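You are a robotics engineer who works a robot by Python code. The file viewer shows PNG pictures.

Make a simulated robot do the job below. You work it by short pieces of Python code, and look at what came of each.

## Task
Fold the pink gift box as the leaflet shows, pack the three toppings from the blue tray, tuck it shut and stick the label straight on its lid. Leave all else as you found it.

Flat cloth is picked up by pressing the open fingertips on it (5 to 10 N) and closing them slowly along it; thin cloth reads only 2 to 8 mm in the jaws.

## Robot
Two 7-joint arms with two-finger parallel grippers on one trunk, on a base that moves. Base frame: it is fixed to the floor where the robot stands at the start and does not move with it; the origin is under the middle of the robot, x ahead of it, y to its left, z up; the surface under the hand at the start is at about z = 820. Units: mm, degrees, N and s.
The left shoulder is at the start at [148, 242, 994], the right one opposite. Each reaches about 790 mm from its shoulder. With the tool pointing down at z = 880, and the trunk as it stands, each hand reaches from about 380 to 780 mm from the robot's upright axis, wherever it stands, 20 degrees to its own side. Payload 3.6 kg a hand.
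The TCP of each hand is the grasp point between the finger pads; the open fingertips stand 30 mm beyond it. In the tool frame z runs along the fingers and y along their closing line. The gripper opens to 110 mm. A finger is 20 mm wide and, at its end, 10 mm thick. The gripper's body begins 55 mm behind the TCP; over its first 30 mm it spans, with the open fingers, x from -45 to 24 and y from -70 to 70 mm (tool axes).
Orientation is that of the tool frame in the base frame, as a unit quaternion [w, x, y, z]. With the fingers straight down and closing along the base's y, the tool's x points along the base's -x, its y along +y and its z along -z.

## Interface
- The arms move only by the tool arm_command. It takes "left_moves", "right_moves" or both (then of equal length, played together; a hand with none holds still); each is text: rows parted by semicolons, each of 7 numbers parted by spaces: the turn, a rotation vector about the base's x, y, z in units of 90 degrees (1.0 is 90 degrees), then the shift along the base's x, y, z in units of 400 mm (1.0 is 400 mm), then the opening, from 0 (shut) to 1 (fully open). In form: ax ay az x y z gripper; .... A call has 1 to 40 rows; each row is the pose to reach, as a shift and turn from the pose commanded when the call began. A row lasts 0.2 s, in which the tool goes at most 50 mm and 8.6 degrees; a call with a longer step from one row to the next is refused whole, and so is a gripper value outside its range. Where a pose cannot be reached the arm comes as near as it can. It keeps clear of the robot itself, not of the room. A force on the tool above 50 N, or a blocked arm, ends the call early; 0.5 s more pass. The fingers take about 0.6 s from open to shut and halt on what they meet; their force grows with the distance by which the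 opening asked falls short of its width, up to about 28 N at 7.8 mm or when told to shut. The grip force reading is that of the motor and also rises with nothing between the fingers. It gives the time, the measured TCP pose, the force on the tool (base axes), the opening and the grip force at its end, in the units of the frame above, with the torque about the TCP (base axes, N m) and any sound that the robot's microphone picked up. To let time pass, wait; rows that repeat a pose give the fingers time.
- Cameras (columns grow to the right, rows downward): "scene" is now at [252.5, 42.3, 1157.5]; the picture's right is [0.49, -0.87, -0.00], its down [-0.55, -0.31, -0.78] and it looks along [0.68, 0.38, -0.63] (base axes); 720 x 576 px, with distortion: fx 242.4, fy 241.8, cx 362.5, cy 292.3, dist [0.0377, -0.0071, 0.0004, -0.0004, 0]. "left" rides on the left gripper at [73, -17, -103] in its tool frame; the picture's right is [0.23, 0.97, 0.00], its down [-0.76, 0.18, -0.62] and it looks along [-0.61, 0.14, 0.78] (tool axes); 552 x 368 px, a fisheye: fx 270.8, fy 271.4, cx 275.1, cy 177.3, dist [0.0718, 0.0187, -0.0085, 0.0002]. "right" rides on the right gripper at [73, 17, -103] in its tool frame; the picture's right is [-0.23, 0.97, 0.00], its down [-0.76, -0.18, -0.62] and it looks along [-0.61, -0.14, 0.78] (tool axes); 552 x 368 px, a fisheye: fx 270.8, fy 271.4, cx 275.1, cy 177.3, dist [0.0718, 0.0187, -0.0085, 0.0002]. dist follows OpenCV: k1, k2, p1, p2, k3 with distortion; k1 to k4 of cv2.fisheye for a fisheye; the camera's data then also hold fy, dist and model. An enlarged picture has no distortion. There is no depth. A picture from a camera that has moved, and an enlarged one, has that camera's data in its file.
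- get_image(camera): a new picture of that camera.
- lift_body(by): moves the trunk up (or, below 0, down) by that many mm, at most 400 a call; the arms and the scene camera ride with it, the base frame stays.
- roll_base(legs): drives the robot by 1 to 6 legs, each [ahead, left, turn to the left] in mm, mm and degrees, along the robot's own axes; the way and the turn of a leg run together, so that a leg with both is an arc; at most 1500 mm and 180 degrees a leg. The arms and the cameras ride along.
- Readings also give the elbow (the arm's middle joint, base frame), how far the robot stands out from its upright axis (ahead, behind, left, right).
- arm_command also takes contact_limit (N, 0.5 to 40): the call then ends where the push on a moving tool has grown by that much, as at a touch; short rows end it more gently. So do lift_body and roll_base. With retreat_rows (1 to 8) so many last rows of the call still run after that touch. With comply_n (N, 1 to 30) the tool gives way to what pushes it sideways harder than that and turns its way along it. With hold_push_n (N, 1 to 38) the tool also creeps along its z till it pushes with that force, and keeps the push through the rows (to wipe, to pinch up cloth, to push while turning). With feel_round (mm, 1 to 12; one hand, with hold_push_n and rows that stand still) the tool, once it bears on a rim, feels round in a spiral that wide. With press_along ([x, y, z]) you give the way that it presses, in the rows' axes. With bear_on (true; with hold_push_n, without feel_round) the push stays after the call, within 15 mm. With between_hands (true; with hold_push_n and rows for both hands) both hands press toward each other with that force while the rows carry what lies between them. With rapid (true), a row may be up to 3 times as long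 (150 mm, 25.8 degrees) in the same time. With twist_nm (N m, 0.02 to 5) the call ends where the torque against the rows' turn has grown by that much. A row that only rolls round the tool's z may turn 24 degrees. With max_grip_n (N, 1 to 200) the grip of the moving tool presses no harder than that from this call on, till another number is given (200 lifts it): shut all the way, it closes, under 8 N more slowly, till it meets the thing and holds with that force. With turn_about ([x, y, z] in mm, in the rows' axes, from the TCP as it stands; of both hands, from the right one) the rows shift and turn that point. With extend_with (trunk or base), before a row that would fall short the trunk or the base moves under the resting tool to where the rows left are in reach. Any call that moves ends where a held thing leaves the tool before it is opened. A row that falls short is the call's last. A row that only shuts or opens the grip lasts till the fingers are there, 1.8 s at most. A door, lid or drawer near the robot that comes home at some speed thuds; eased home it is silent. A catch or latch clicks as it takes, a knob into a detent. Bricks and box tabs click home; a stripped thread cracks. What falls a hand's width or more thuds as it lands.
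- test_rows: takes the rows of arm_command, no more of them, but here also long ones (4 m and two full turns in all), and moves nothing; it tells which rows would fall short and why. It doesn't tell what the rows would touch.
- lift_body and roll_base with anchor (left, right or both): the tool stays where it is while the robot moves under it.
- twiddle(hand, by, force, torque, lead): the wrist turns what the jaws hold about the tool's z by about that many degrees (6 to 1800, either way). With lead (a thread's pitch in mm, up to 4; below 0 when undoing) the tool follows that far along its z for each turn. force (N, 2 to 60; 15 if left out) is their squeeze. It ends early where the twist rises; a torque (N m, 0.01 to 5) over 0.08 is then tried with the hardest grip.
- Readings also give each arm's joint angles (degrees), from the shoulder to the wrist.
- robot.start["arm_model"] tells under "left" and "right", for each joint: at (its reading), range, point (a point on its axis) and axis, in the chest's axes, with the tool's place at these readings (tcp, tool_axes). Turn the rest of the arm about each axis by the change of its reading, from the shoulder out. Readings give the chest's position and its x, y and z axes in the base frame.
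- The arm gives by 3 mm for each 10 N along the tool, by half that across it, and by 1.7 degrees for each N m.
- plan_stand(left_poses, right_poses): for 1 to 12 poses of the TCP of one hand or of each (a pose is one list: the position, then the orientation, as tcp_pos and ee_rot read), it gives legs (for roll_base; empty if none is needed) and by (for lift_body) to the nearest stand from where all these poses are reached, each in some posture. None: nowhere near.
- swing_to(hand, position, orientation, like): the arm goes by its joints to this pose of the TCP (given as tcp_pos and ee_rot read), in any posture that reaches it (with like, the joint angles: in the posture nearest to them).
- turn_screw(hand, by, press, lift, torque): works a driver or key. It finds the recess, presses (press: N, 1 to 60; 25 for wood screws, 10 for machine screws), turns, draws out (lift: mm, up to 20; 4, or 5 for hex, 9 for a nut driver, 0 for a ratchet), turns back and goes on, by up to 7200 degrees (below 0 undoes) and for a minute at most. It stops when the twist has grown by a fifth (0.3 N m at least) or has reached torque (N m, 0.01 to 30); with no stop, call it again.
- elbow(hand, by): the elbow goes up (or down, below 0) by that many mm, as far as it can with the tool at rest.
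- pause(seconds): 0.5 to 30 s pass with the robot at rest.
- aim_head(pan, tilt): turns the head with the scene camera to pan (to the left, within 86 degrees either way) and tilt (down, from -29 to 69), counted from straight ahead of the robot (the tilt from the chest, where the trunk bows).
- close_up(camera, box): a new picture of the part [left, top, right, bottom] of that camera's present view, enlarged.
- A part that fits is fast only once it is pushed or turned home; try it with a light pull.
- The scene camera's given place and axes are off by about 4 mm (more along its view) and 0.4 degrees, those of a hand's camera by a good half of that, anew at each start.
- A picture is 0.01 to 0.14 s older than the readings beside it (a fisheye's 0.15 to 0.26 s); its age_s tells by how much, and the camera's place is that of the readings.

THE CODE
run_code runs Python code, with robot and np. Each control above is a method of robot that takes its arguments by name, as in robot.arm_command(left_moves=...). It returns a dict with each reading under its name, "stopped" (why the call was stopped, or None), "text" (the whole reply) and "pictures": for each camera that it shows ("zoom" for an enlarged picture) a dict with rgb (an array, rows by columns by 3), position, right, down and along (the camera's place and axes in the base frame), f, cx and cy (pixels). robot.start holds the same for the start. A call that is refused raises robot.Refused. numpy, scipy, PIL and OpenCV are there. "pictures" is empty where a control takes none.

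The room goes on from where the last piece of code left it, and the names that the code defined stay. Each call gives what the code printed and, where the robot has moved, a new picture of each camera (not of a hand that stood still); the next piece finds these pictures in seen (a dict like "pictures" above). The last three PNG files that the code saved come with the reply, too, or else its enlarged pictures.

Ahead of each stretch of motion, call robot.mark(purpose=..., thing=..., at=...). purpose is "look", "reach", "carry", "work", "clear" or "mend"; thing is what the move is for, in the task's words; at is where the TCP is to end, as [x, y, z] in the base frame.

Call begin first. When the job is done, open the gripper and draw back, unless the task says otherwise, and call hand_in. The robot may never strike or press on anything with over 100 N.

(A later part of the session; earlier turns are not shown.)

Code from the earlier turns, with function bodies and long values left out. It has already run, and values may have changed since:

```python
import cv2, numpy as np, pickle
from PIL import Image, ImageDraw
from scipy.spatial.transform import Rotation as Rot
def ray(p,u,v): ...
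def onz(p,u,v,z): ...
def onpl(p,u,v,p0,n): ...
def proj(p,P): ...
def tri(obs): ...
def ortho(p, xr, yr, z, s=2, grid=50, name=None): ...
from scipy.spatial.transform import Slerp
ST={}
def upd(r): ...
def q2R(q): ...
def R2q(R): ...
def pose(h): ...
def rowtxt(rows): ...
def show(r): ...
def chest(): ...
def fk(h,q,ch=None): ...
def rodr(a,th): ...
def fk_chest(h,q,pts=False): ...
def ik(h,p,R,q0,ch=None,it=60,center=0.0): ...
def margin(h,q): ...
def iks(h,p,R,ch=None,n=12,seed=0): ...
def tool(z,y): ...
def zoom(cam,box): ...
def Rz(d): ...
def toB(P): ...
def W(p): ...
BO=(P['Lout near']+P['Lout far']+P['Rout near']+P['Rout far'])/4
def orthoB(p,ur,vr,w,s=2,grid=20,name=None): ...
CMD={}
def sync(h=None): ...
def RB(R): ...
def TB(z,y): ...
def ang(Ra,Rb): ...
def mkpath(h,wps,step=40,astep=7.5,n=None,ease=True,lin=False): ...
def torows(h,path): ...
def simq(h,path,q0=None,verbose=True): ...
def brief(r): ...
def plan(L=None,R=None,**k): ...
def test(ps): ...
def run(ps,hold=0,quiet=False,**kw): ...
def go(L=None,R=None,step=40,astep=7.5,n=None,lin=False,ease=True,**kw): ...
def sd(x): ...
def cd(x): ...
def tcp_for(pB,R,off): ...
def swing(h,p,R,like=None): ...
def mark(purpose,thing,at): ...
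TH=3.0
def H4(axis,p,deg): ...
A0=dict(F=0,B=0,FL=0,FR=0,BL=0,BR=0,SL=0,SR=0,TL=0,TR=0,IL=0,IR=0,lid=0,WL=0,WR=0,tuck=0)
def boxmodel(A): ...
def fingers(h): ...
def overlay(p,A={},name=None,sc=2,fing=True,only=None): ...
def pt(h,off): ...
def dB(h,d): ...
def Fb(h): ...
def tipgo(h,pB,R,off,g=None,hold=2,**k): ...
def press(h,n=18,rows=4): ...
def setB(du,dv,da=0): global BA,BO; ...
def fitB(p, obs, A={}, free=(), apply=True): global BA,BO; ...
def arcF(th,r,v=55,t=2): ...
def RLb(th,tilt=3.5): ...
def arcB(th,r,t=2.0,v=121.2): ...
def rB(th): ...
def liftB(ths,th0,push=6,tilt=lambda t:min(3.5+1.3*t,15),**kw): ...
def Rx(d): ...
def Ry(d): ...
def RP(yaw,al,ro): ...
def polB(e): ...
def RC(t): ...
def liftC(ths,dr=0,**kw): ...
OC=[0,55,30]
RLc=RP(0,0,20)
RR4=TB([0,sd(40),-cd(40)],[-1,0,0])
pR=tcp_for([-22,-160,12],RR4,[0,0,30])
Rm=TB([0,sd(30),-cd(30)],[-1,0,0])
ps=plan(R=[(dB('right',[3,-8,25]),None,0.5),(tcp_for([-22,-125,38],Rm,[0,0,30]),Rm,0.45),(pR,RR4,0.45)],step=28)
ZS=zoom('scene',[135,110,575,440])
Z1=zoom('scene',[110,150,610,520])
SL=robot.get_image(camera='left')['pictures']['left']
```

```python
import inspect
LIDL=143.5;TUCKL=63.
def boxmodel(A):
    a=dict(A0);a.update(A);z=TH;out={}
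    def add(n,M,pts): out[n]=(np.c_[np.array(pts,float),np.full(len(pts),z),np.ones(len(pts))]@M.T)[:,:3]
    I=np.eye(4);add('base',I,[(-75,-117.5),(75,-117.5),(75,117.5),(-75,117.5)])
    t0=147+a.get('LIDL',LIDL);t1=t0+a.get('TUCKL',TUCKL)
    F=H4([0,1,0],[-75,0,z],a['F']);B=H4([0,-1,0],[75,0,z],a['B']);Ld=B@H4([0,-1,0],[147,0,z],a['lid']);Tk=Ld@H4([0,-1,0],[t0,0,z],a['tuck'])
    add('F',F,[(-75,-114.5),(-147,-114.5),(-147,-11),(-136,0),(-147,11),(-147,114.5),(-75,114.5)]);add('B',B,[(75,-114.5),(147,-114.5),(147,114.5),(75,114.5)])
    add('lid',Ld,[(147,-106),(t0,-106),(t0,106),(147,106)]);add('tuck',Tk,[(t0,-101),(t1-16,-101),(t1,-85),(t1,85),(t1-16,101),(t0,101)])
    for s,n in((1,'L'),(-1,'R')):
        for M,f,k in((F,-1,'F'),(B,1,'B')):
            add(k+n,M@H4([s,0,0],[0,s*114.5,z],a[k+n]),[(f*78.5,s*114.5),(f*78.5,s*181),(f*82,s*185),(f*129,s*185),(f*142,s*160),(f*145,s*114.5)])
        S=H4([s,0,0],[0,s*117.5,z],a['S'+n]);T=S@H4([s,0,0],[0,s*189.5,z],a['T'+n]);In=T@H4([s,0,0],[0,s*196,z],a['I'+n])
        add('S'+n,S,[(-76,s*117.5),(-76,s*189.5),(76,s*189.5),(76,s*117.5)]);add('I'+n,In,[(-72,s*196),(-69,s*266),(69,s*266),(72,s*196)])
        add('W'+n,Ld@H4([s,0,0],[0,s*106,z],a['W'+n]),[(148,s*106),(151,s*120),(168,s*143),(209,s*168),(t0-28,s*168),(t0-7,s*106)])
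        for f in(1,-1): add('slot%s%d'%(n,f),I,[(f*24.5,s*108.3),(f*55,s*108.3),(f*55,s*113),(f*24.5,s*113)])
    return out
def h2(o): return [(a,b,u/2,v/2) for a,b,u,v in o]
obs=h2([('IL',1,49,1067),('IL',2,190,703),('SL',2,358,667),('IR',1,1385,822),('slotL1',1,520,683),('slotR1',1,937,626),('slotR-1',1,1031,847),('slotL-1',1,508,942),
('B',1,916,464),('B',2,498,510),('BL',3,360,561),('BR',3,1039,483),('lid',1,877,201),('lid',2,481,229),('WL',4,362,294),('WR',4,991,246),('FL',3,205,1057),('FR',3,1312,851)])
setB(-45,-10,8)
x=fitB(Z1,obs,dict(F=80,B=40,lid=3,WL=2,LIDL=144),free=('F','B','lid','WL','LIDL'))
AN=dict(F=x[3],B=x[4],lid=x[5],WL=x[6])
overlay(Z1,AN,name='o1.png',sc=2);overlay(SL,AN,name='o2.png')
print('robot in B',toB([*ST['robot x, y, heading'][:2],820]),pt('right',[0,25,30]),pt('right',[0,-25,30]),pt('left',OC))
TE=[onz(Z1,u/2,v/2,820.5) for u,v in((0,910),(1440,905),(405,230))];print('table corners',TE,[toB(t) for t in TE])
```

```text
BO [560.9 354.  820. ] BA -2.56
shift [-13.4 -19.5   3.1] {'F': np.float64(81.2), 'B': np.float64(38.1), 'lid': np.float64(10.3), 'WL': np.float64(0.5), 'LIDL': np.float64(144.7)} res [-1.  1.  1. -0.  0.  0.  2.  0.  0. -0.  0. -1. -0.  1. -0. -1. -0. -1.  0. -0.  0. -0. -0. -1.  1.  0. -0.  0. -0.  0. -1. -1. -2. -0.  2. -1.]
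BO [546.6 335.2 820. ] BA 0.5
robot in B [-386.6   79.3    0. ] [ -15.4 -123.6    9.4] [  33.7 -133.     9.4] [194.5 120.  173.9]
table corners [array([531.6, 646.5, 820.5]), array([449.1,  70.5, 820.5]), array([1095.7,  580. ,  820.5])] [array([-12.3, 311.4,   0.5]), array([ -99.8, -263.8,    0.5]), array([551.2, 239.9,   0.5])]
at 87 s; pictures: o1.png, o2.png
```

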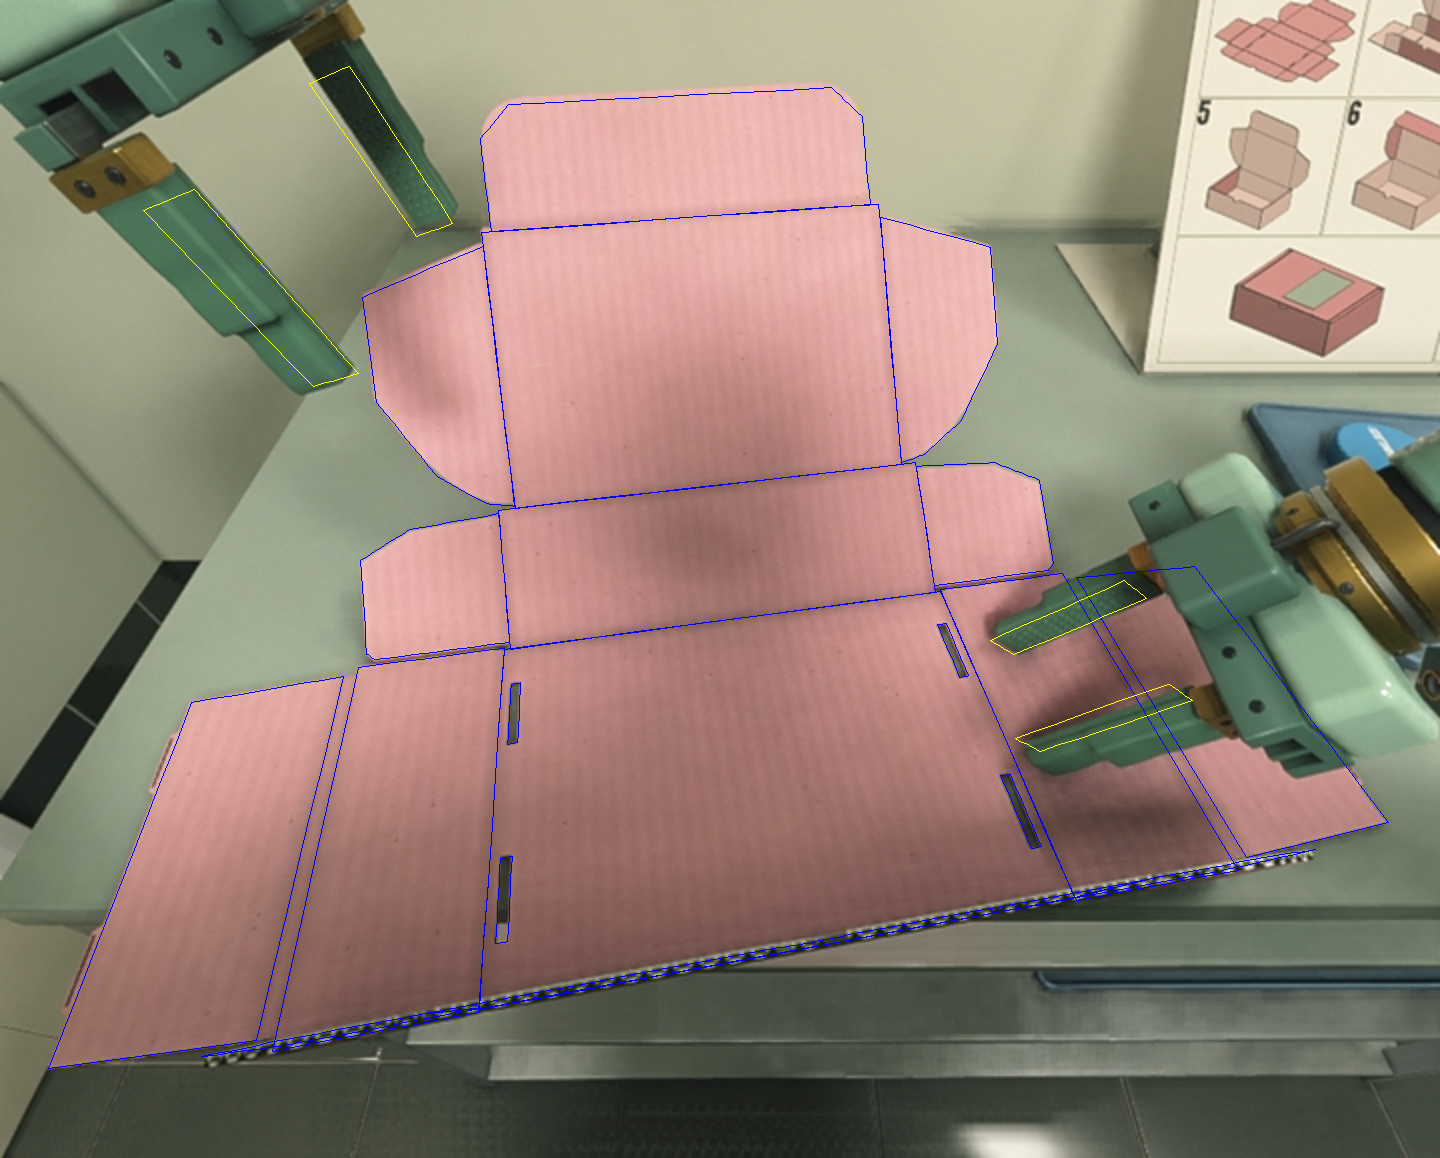

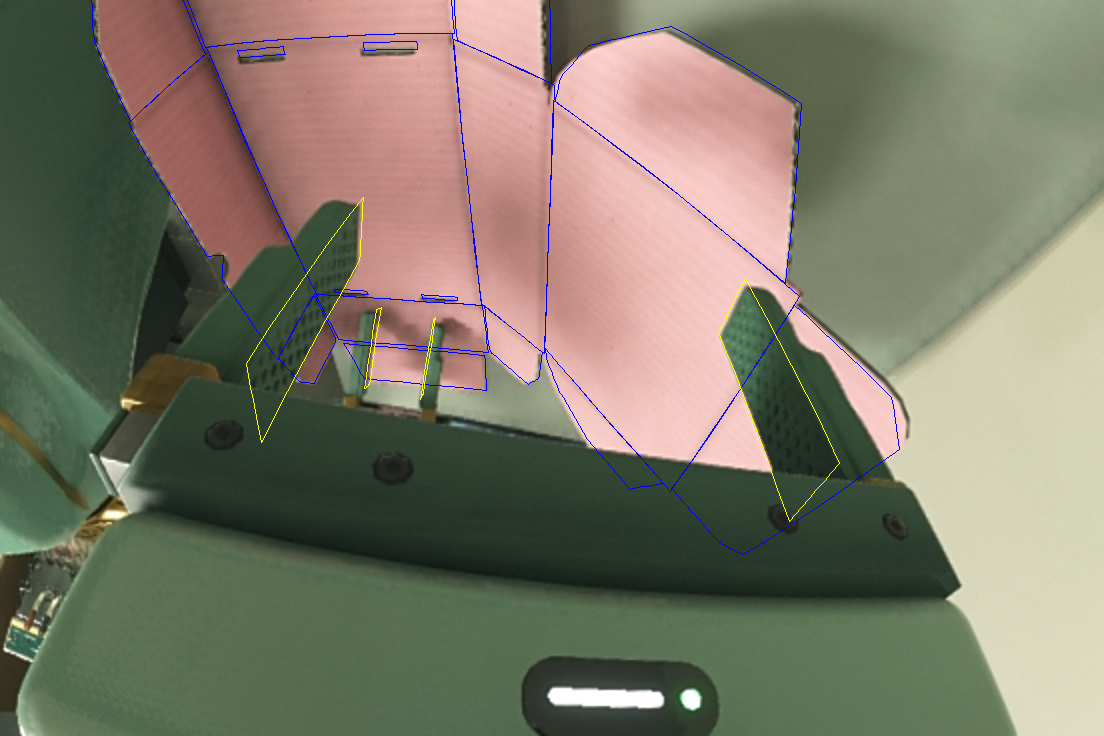

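```python
LIDL=144.7;TUCKL=64.5
def resync():
    g={h:CMD[h][2] for h in CMD};sync()
    for h in g: CMD[h]=CMD[h][:2]+(g[h],)
mark('mend','pink gift box (stand back from it)',pose('right')[0])
r=upd(robot.roll_base(legs=[[-110,0,0]],anchor='both'));resync();brief(r);print(ST['robot x, y, heading'])
Z1=zoom('scene',[150,150,570,470]);overlay(Z1,AN,name='o1.png',sc=2)
overlay(robot.get_image(camera='left')['pictures']['left'],AN,name='o2.png')
```

```text
t 89.3 stopped: None
  left B [143.5 140.1 200.9] cmdB [143.5 140.1 200.9] rotErr 0.0 F [-0.6  0.2  0. ] T [-30.  10. -40.] op 110.2 gf 0.1 q [120, 29, -66, 72, 154, -133, 8]
  right B [   4.7 -148.8   32.3] cmdB [   4.7 -148.8   32.3] rotErr 0.0 F [ 0.8  3.7 12.9] T [260. -52. 150.] op 49.4 gf 0.0 q [89, 57, -64, 113, 130, -82, -15]
[51.9, 423.4, -8.4]
at 89 s; pictures: scene, o1.png, o2.png
```

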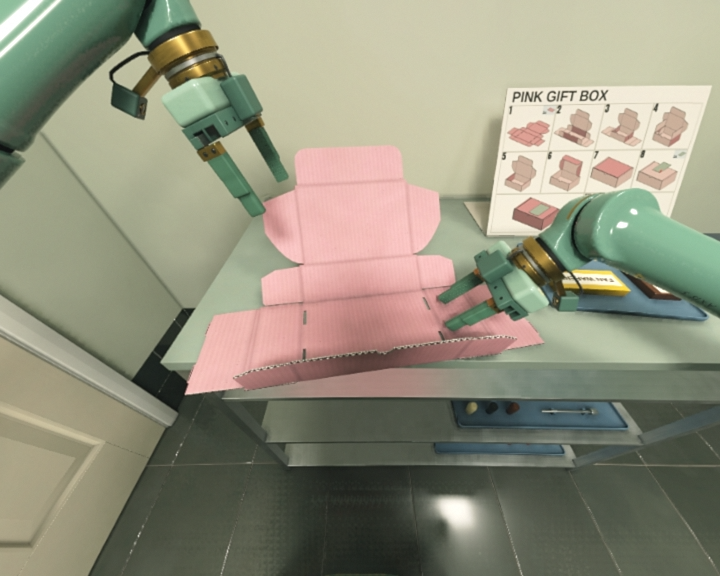

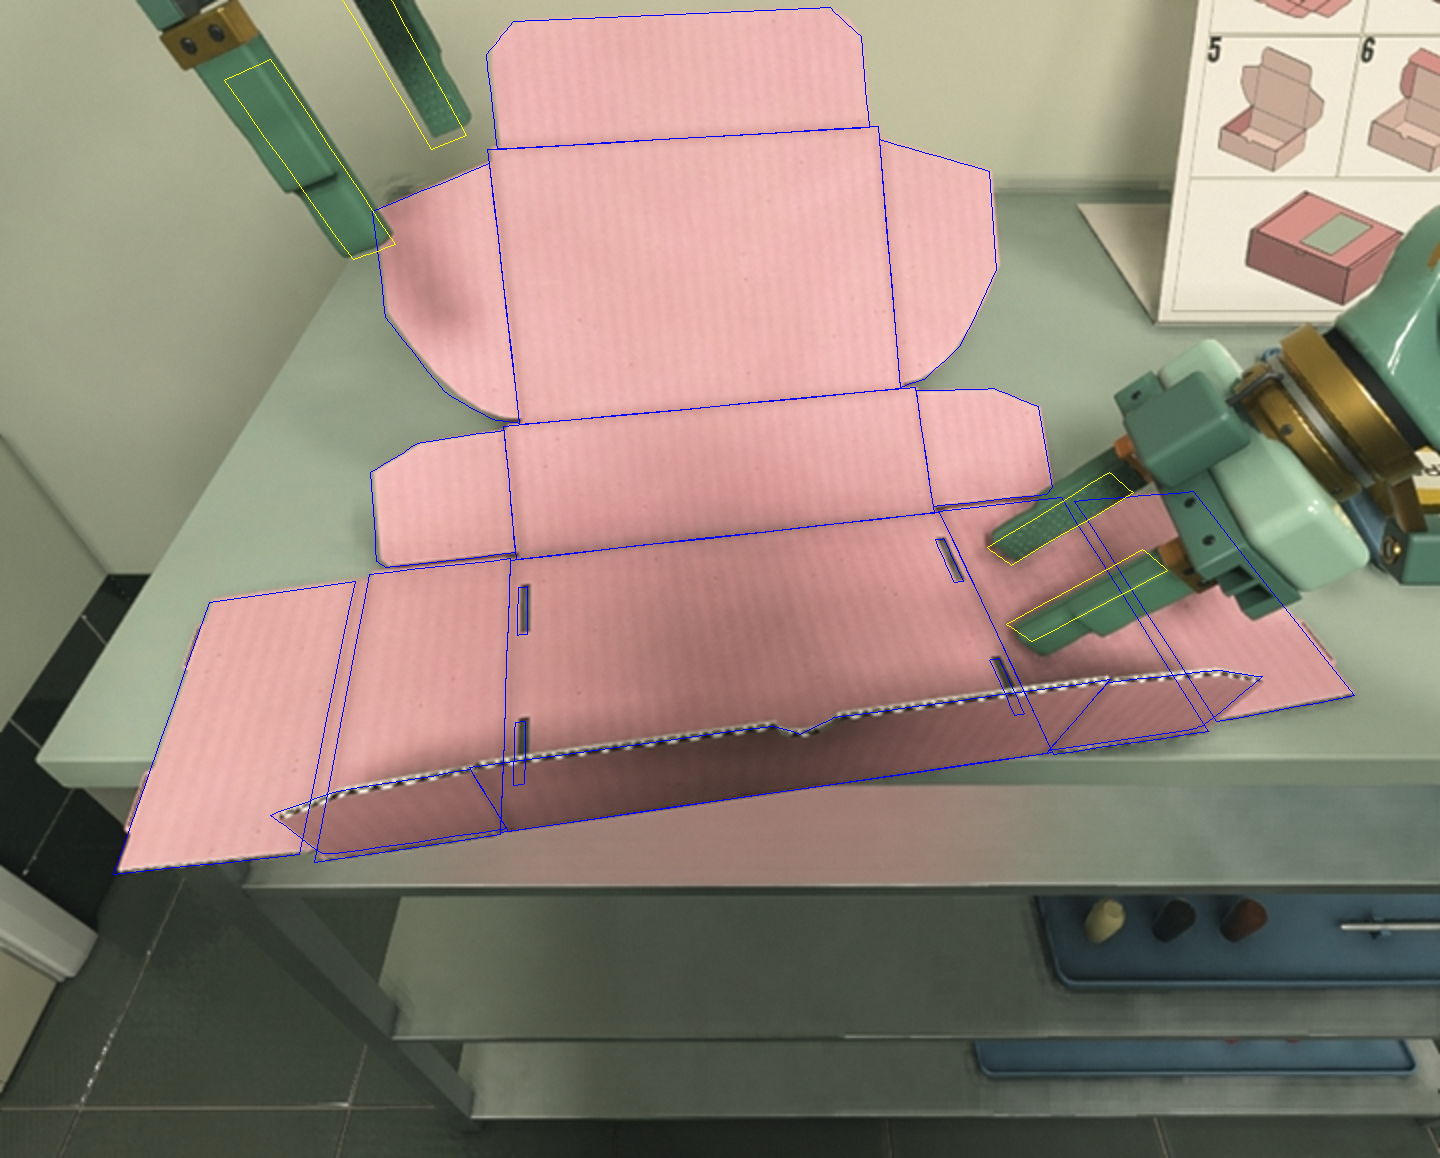

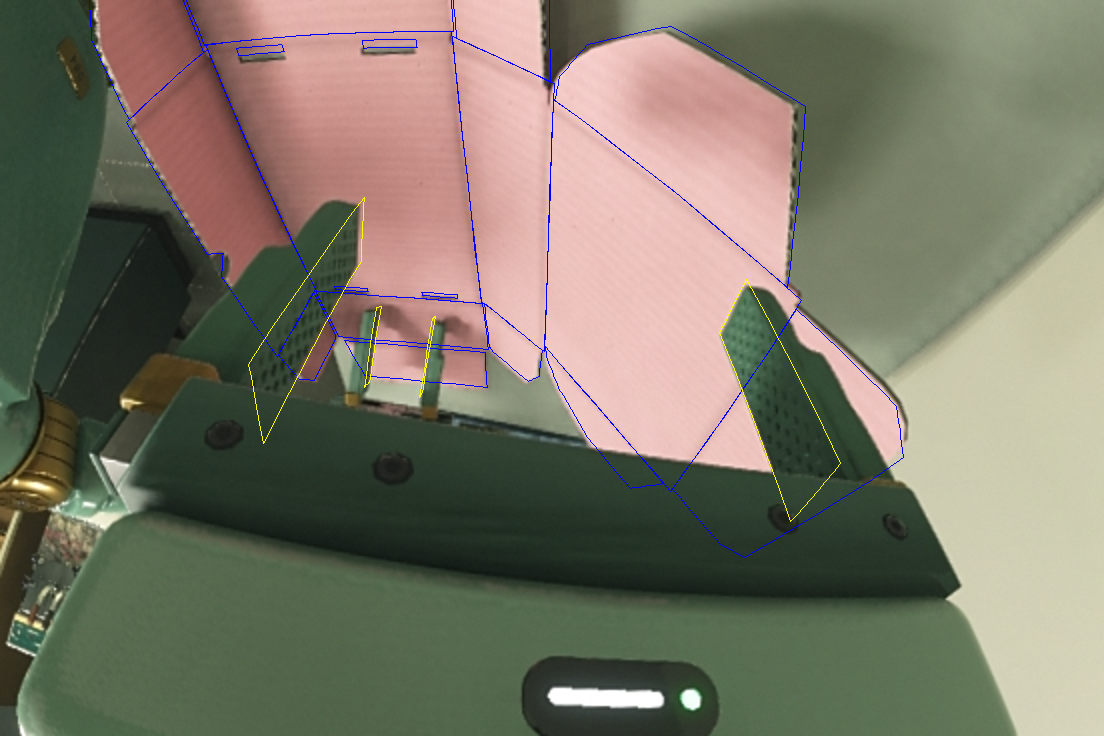

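```python
TIP=[0,0,30]
RR4=TB([0,sd(40),-cd(40)],[-1,0,0]); pR=tcp_for([-25,-162,12],RR4,TIP)
zL=np.array([-0.25,-0.93,-0.27]);RLs=TB(zL,[1,0,0]);print('tool x',toB(BO+RLs[:,0]*100))
def sup(R,nB,hx=10,hy=10):
    n=RB(np.array(nB,float));return abs(R[:,0]@n)*hx+abs(R[:,1]@n)*hy
def behind(B,lid,rl,v,R,gap=0):
    a=B+lid;n=np.array([sd(a),0,-cd(a)])
    return np.array([75+72*cd(B)+rl*cd(a),v,3+72*sd(B)+rl*sd(a)])+n*(3+sup(R,n)+gap)
t0=behind(38,10,38,98,RLs,gap=7);print(t0)
out=t0+np.array([22,95,25])
Rm=Slerp([0,1],Rot.from_matrix([CMD['left'][1],RLs]))(0.55).as_matrix()
ps=plan(L=[(tcp_for([150,215,175],Rm,TIP),Rm,0.3),(tcp_for(out,RLs,TIP),RLs,0),(tcp_for(t0,RLs,TIP),RLs,0)],R=[(dB('right',[-3,-3,9]),None,None),(pR+[0,0,7],RR4,0.55),(pR,RR4,0.55)],step=35)
test(ps)
fold=[(38,10),(44,11),(52,13),(61,15),(70,18),(79,20),(88,21),(97,22),(106,22),(115,22),(123,22),(130,22)]
path=[(tcp_for(behind(b,l,38,98,RLs),RLs,TIP),RLs,0) for b,l in fold]
q=simq('left',ps['left']);q=simq('left',path,q)
```

```text
tool x [ -0.   27.9 -96. ]
[175.1  98.   59.4]
left sim: err 4.2 minmargin 0 jump 10 [  76.   19.  -18.   61.  143. -119.  -24.] elbow [-41. 360.  33.]
right sim: err 0.0 minmargin 22 jump 2 [ 84.  61. -57. 112. 141. -94. -23.] elbow [-264. -453.  117.]
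11 rows: every row is in reach
left sim: err 4.2 minmargin 0 jump 10 [  76.   19.  -18.   61.  143. -119.  -24.] elbow [-41. 360.  33.]
left sim: err 0.0 minmargin 19 jump 7 [ 53.  33. -15. 115. 140. -96.  -9.] elbow [-123.  444.  -28.]
at 89 s; pictures: scene
```

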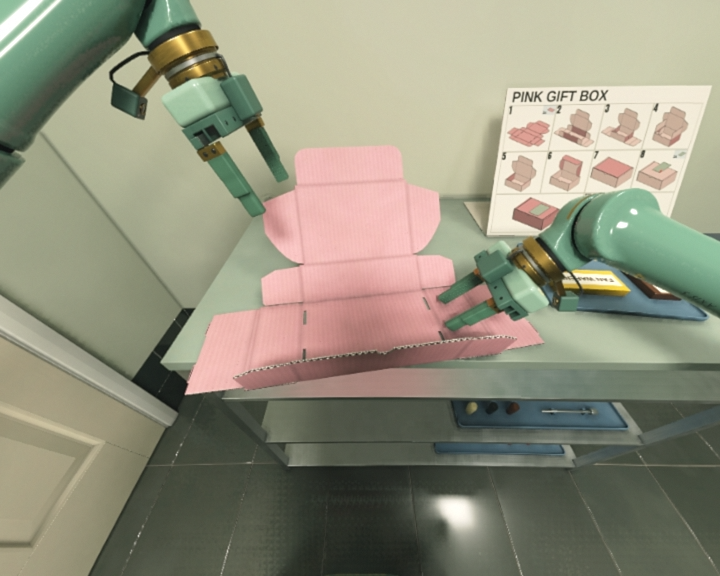

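```python
def lidpt(B,lid,rl,v,t=3):
    a=B+lid;return np.array([75+72*cd(B)+rl*cd(a)+t*sd(a),v,3+72*sd(B)+rl*sd(a)-t*cd(a)])
def RE(a): return RP(np.degrees(np.arctan(np.tan(np.radians(19))*cd(min(a,90))))-2,0,20)
OD=[0,55,10]
e0=lidpt(38,10,132,122);print(e0)
ps=plan(L=[(tcp_for(e0+[12,5,45],RE(48),OD),RE(48),1),(tcp_for(e0+[7,0,0],RE(48),OD),RE(48),1)],R=[(dB('right',[-3,-3,9]),None,None),(pR+[0,0,7],RR4,0.55),(pR,RR4,0.55)],step=22)
test(ps)
mark('reach','pink gift box (behind the lid; hold on the side flap)',ps['left'][-1][0])
run(ps,quiet=True);press('right',26)
Z1=zoom('scene',[150,130,570,450]);overlay(Z1,AN,name='o1.png',sc=2)
a=zoom('left',[300,80,460,240]);overlay(a,AN,name='o2.png',sc=1)
```

```text
[222.3 122.  143.4]
left sim: err 0.0 minmargin 14 jump 6 [ 116.   28.  -70.   74.  135. -116.   17.] elbow [-11. 382. 219.]
right sim: err 0.0 minmargin 22 jump 4 [ 86.  61. -59. 112. 141. -92. -25.] elbow [-265. -455.  122.]
5 rows: every row is in reach
press right [ -24.  -183.2   30.9] [ 2.3 -0.1 27.7] None
at 92 s; pictures: scene, right, left, o1.png, o2.png
```

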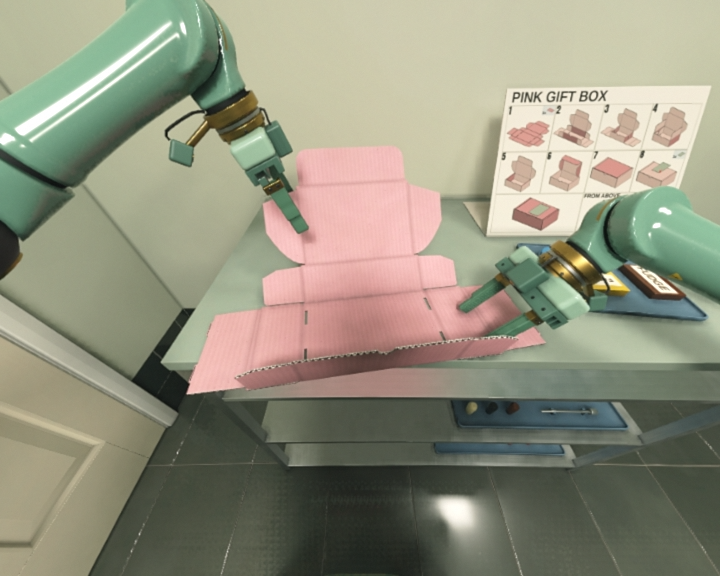

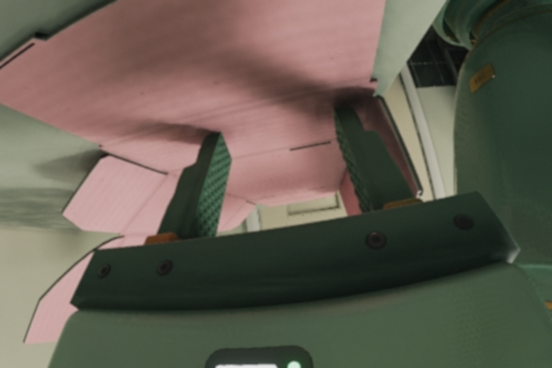

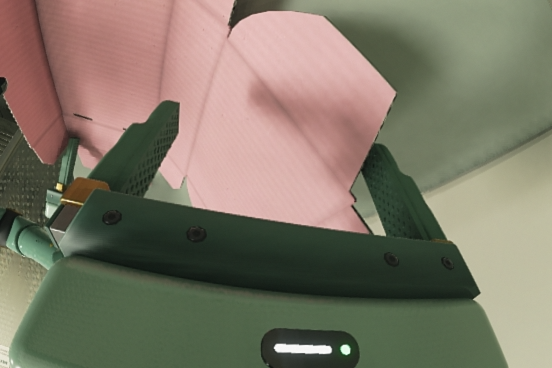

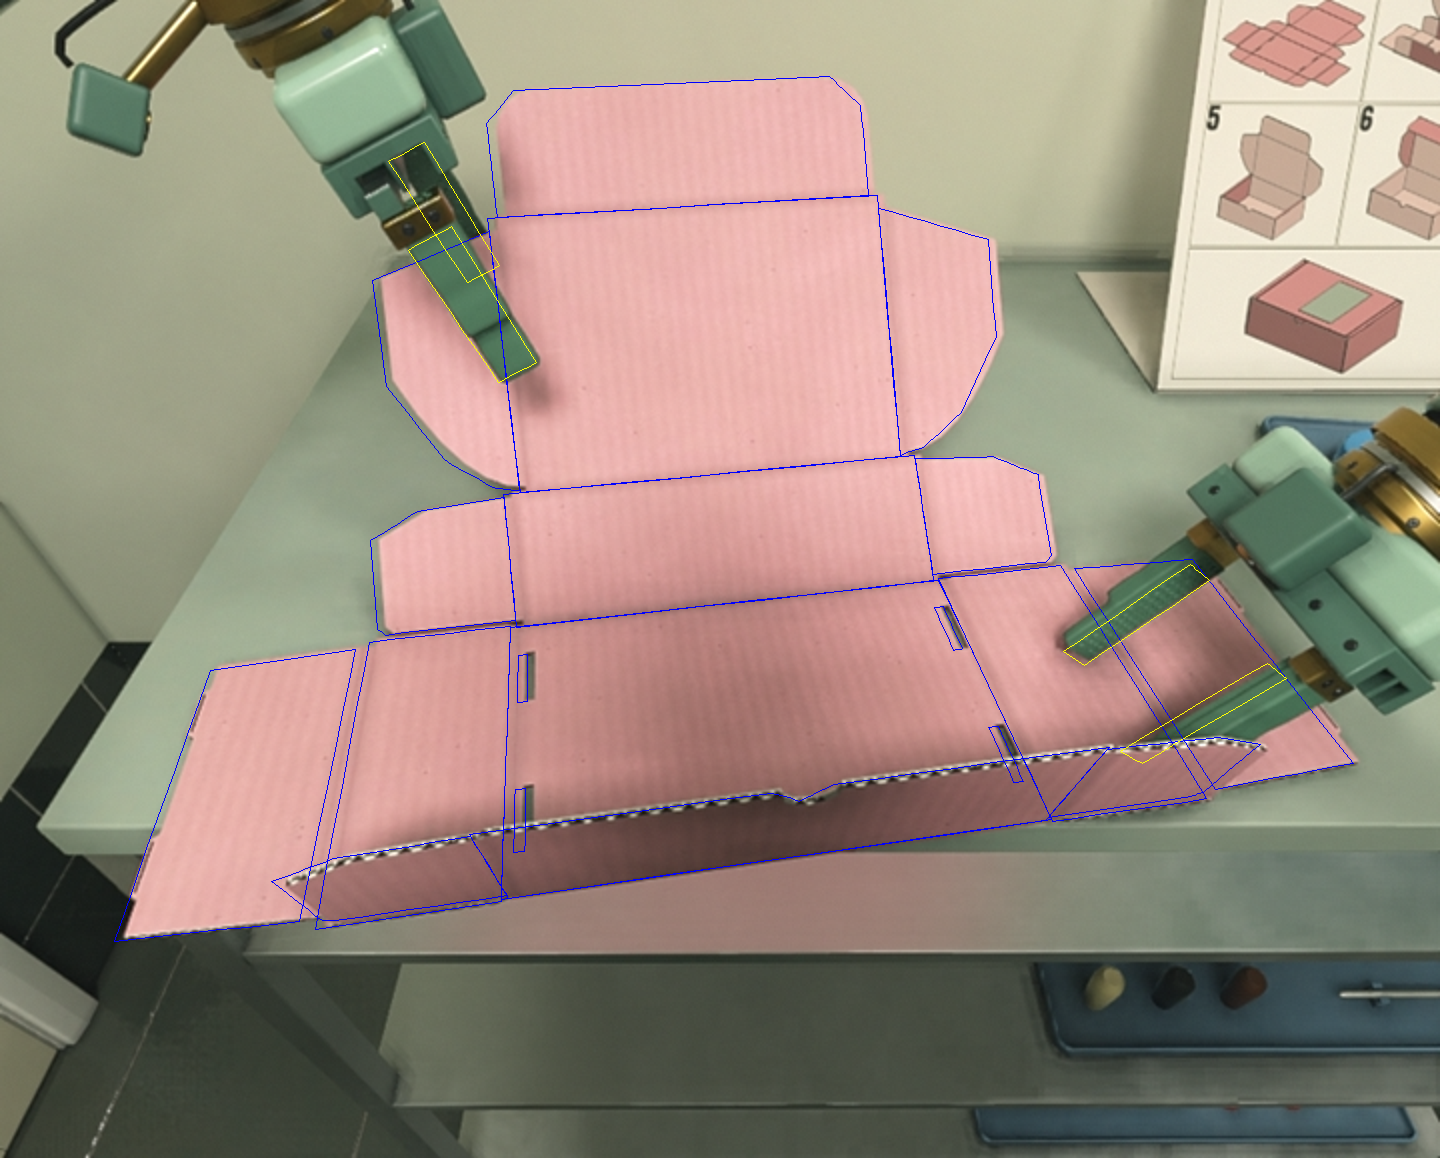

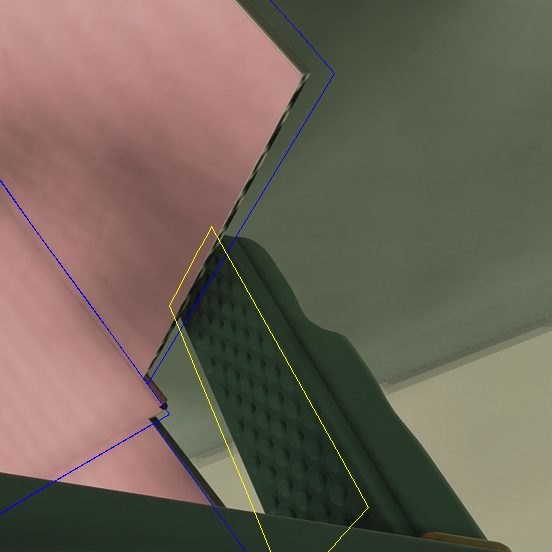

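```python
setB(0,-2.5)
def padpose(B,l,rl,off,g=1):
    R=RE(B+l);o=np.array(off,float);o[1]=55*g
    return (tcp_for(lidpt(B,l,rl,122),R,o),R,g)
pathA=[padpose(b,l,131,OD) for b,l in[(38,10),(42,11),(48,13),(55,15),(62,17),(70,19)]]
pathB=[padpose(b,l,rl,[0,55,30],g) for b,l,rl,g in[(78,20,110,1),(86,21,110,.9),(94,21,110,.8),(102,22,110,.7),(110,22,110,.6),(117,22,110,.55),(122,22,110,.5)]]
path=pathA+pathB
test({'left':path})
mark('work','pink gift box (over-fold the back wall)',path[-1][0])
r=run({'left':path},hold=2);print(pt('left',[0,ST['left_opening']/2,30]))
Z1=zoom('scene',[130,170,600,470]);overlay(Z1,dict(F=81,B=122,lid=22),name='o1.png',sc=2)
a=robot.get_image(camera='left')['pictures']['left'];overlay(a,dict(F=81,B=122,lid=22),name='o2.png')
a=robot.get_image(camera='right')['pictures']['right'];overlay(a,dict(F=81,B=122,lid=22),name='o3.png')
```

```text
BO [546.7 332.7 820. ] BA 0.5
left sim: err 0.0 minmargin 10 jump 6 [ 127.   45.  -73.  130.  147. -101.   38.] elbow [-59. 475. 256.]
13 rows: every row is in reach
t 96.2 stopped: None
  left B [-78.  132.2 159.4] cmdB [-77.5 133.2 159.3] rotErr 0.3 F [ 0.4 -0.   1.1] T [ 10. -30. -10.] op 55.3 gf 0.0 q [121, 44, -66, 130, 148, -107, 43]
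  right B [ -24.  -180.7   30.9] cmdB [ -24.  -180.7   30.9] rotErr 0.0 F [ 1.8 -0.5 25.9] T [300.  47.  30.] op 59.2 gf 0.1 q [88, 62, -62, 112, 141, -90, -27]
  >> left joints allow a turn about the tool's z of: [240.0, -160.0]
[-50.6 120.9 131.4]
at 96 s; pictures: scene, left, o1.png, o2.png, o3.png
```

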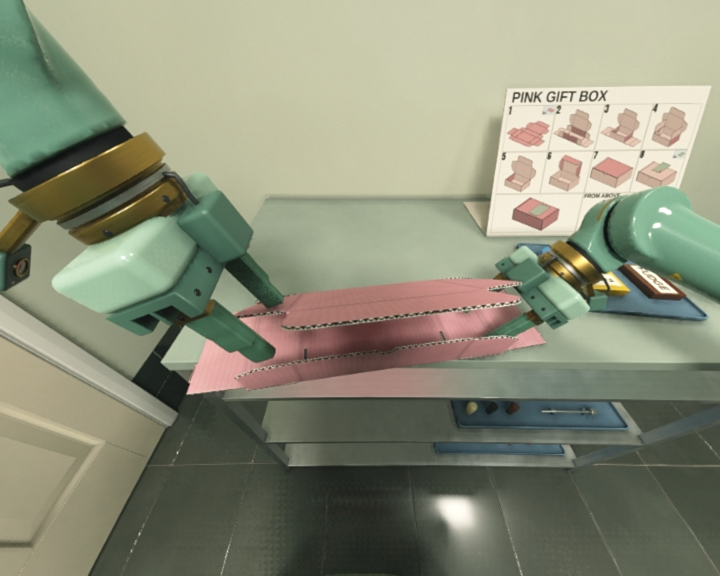

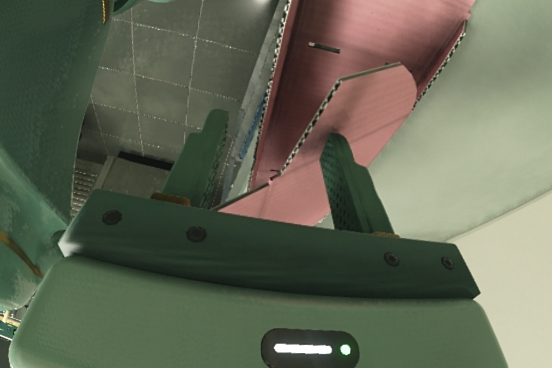

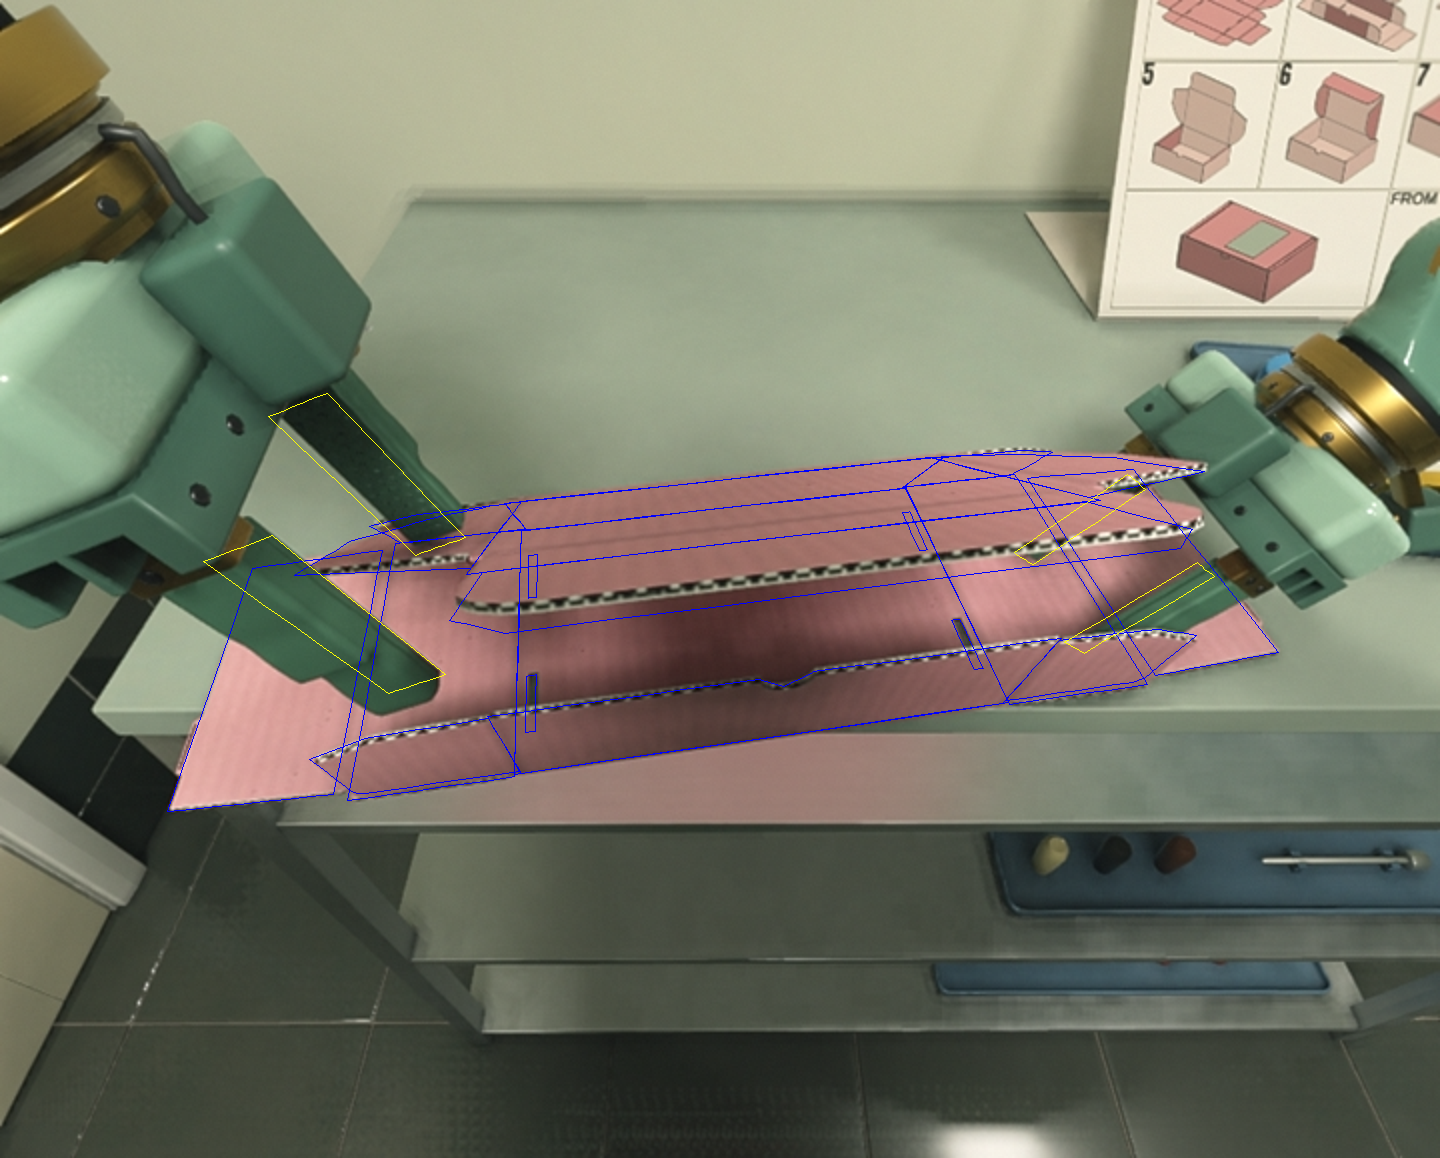

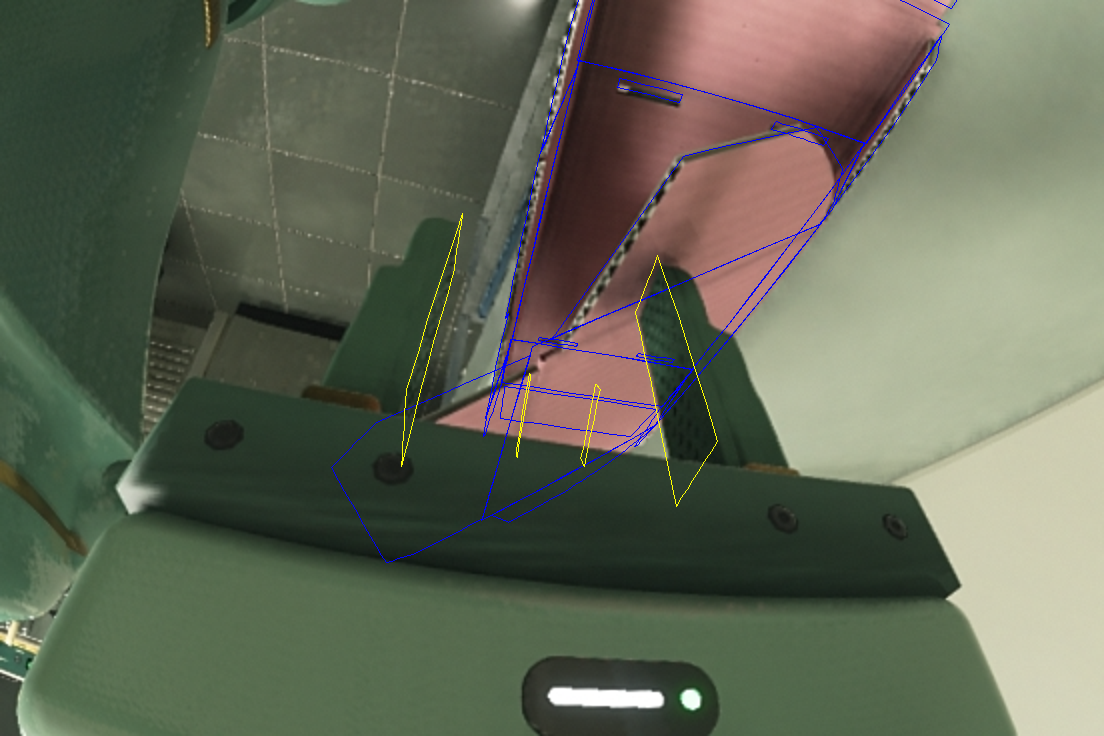

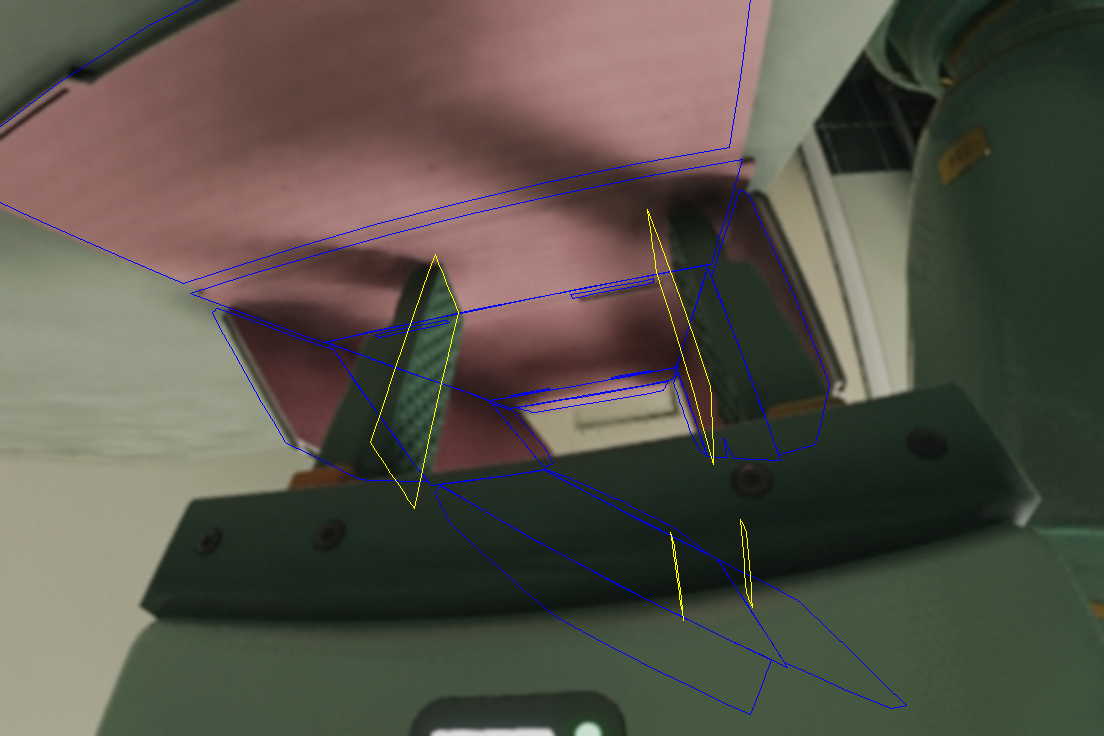

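```python
OT=[0,55,30]
path=[padpose(b,l,rl,OT,g) for b,l,rl,g in[(127,22,110,.5),(132,22,110,.5),(136.5,22,110,.5),(136.5,22,110,.5)]]
mark('work','pink gift box (over-fold the back wall)',path[-1][0])
r=run({'left':path});print(pt('left',[0,ST['left_opening']/2,30]))
path=[padpose(b,l,rl,OT,g) for b,l,rl,g in[(131,20,111,.5),(123,18,112,.55),(115,16,112,.6),(107,14,113,.7),(99,13,113,.8),(92,12,113,.9),(86,11,113,1),(81,10,113,1),(78,10,113,1)]]
mark('work','pink gift box (let the back wall spring back)',path[-1][0])
r=run({'left':path},hold=2)
Z1=zoom('scene',[150,100,570,430]);overlay(Z1,dict(F=81,B=88,lid=12),name='o1.png',sc=2)
a=robot.get_image(camera='left')['pictures']['left'];overlay(a,dict(F=81,B=88,lid=12),name='o2.png')
```

```text
t 97.3 stopped: None
  left B [-106.4  132.3  125.4] cmdB [-105.6  133.2  123.9] rotErr 0.4 F [1.5 1.2 0.4] T [ -0. -50.  10.] op 55.6 gf 0.7 q [118, 44, -67, 139, 141, -102, 47]
  right B [ -24.  -180.7   30.9] cmdB [ -24.  -180.7   30.9] rotErr 0.0 F [ 2.1  0.1 26.1] T [280.  48.  20.] op 59.2 gf 0.1 q [88, 62, -62, 112, 141, -90, -27]
  >> left joints allow a turn about the tool's z of: [250.0, -160.0]
[-78.8 121.   97.4]
t 99.5 stopped: None
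  left B [ 41.2 131.8 214.9] cmdB [ 42.2 133.5 214.4] rotErr 0.3 F [ 0.1 -0.3  0.5] T [ -0. -10. -30.] op 110.2 gf 0.1 q [123, 38, -67, 100, 154, -122, 30]
  right B [ -24.1 -180.7   30.9] cmdB [ -24.  -180.7   30.9] rotErr 0.0 F [ 1.3  0.8 25.4] T [241.  78.  40.] op 59.2 gf 0.1 q [87, 62, -62, 111, 141, -90, -27]
  >> left joints allow a turn about the tool's z of: [220.0, -170.0]
at 100 s; pictures: scene, left, o1.png, o2.png
```

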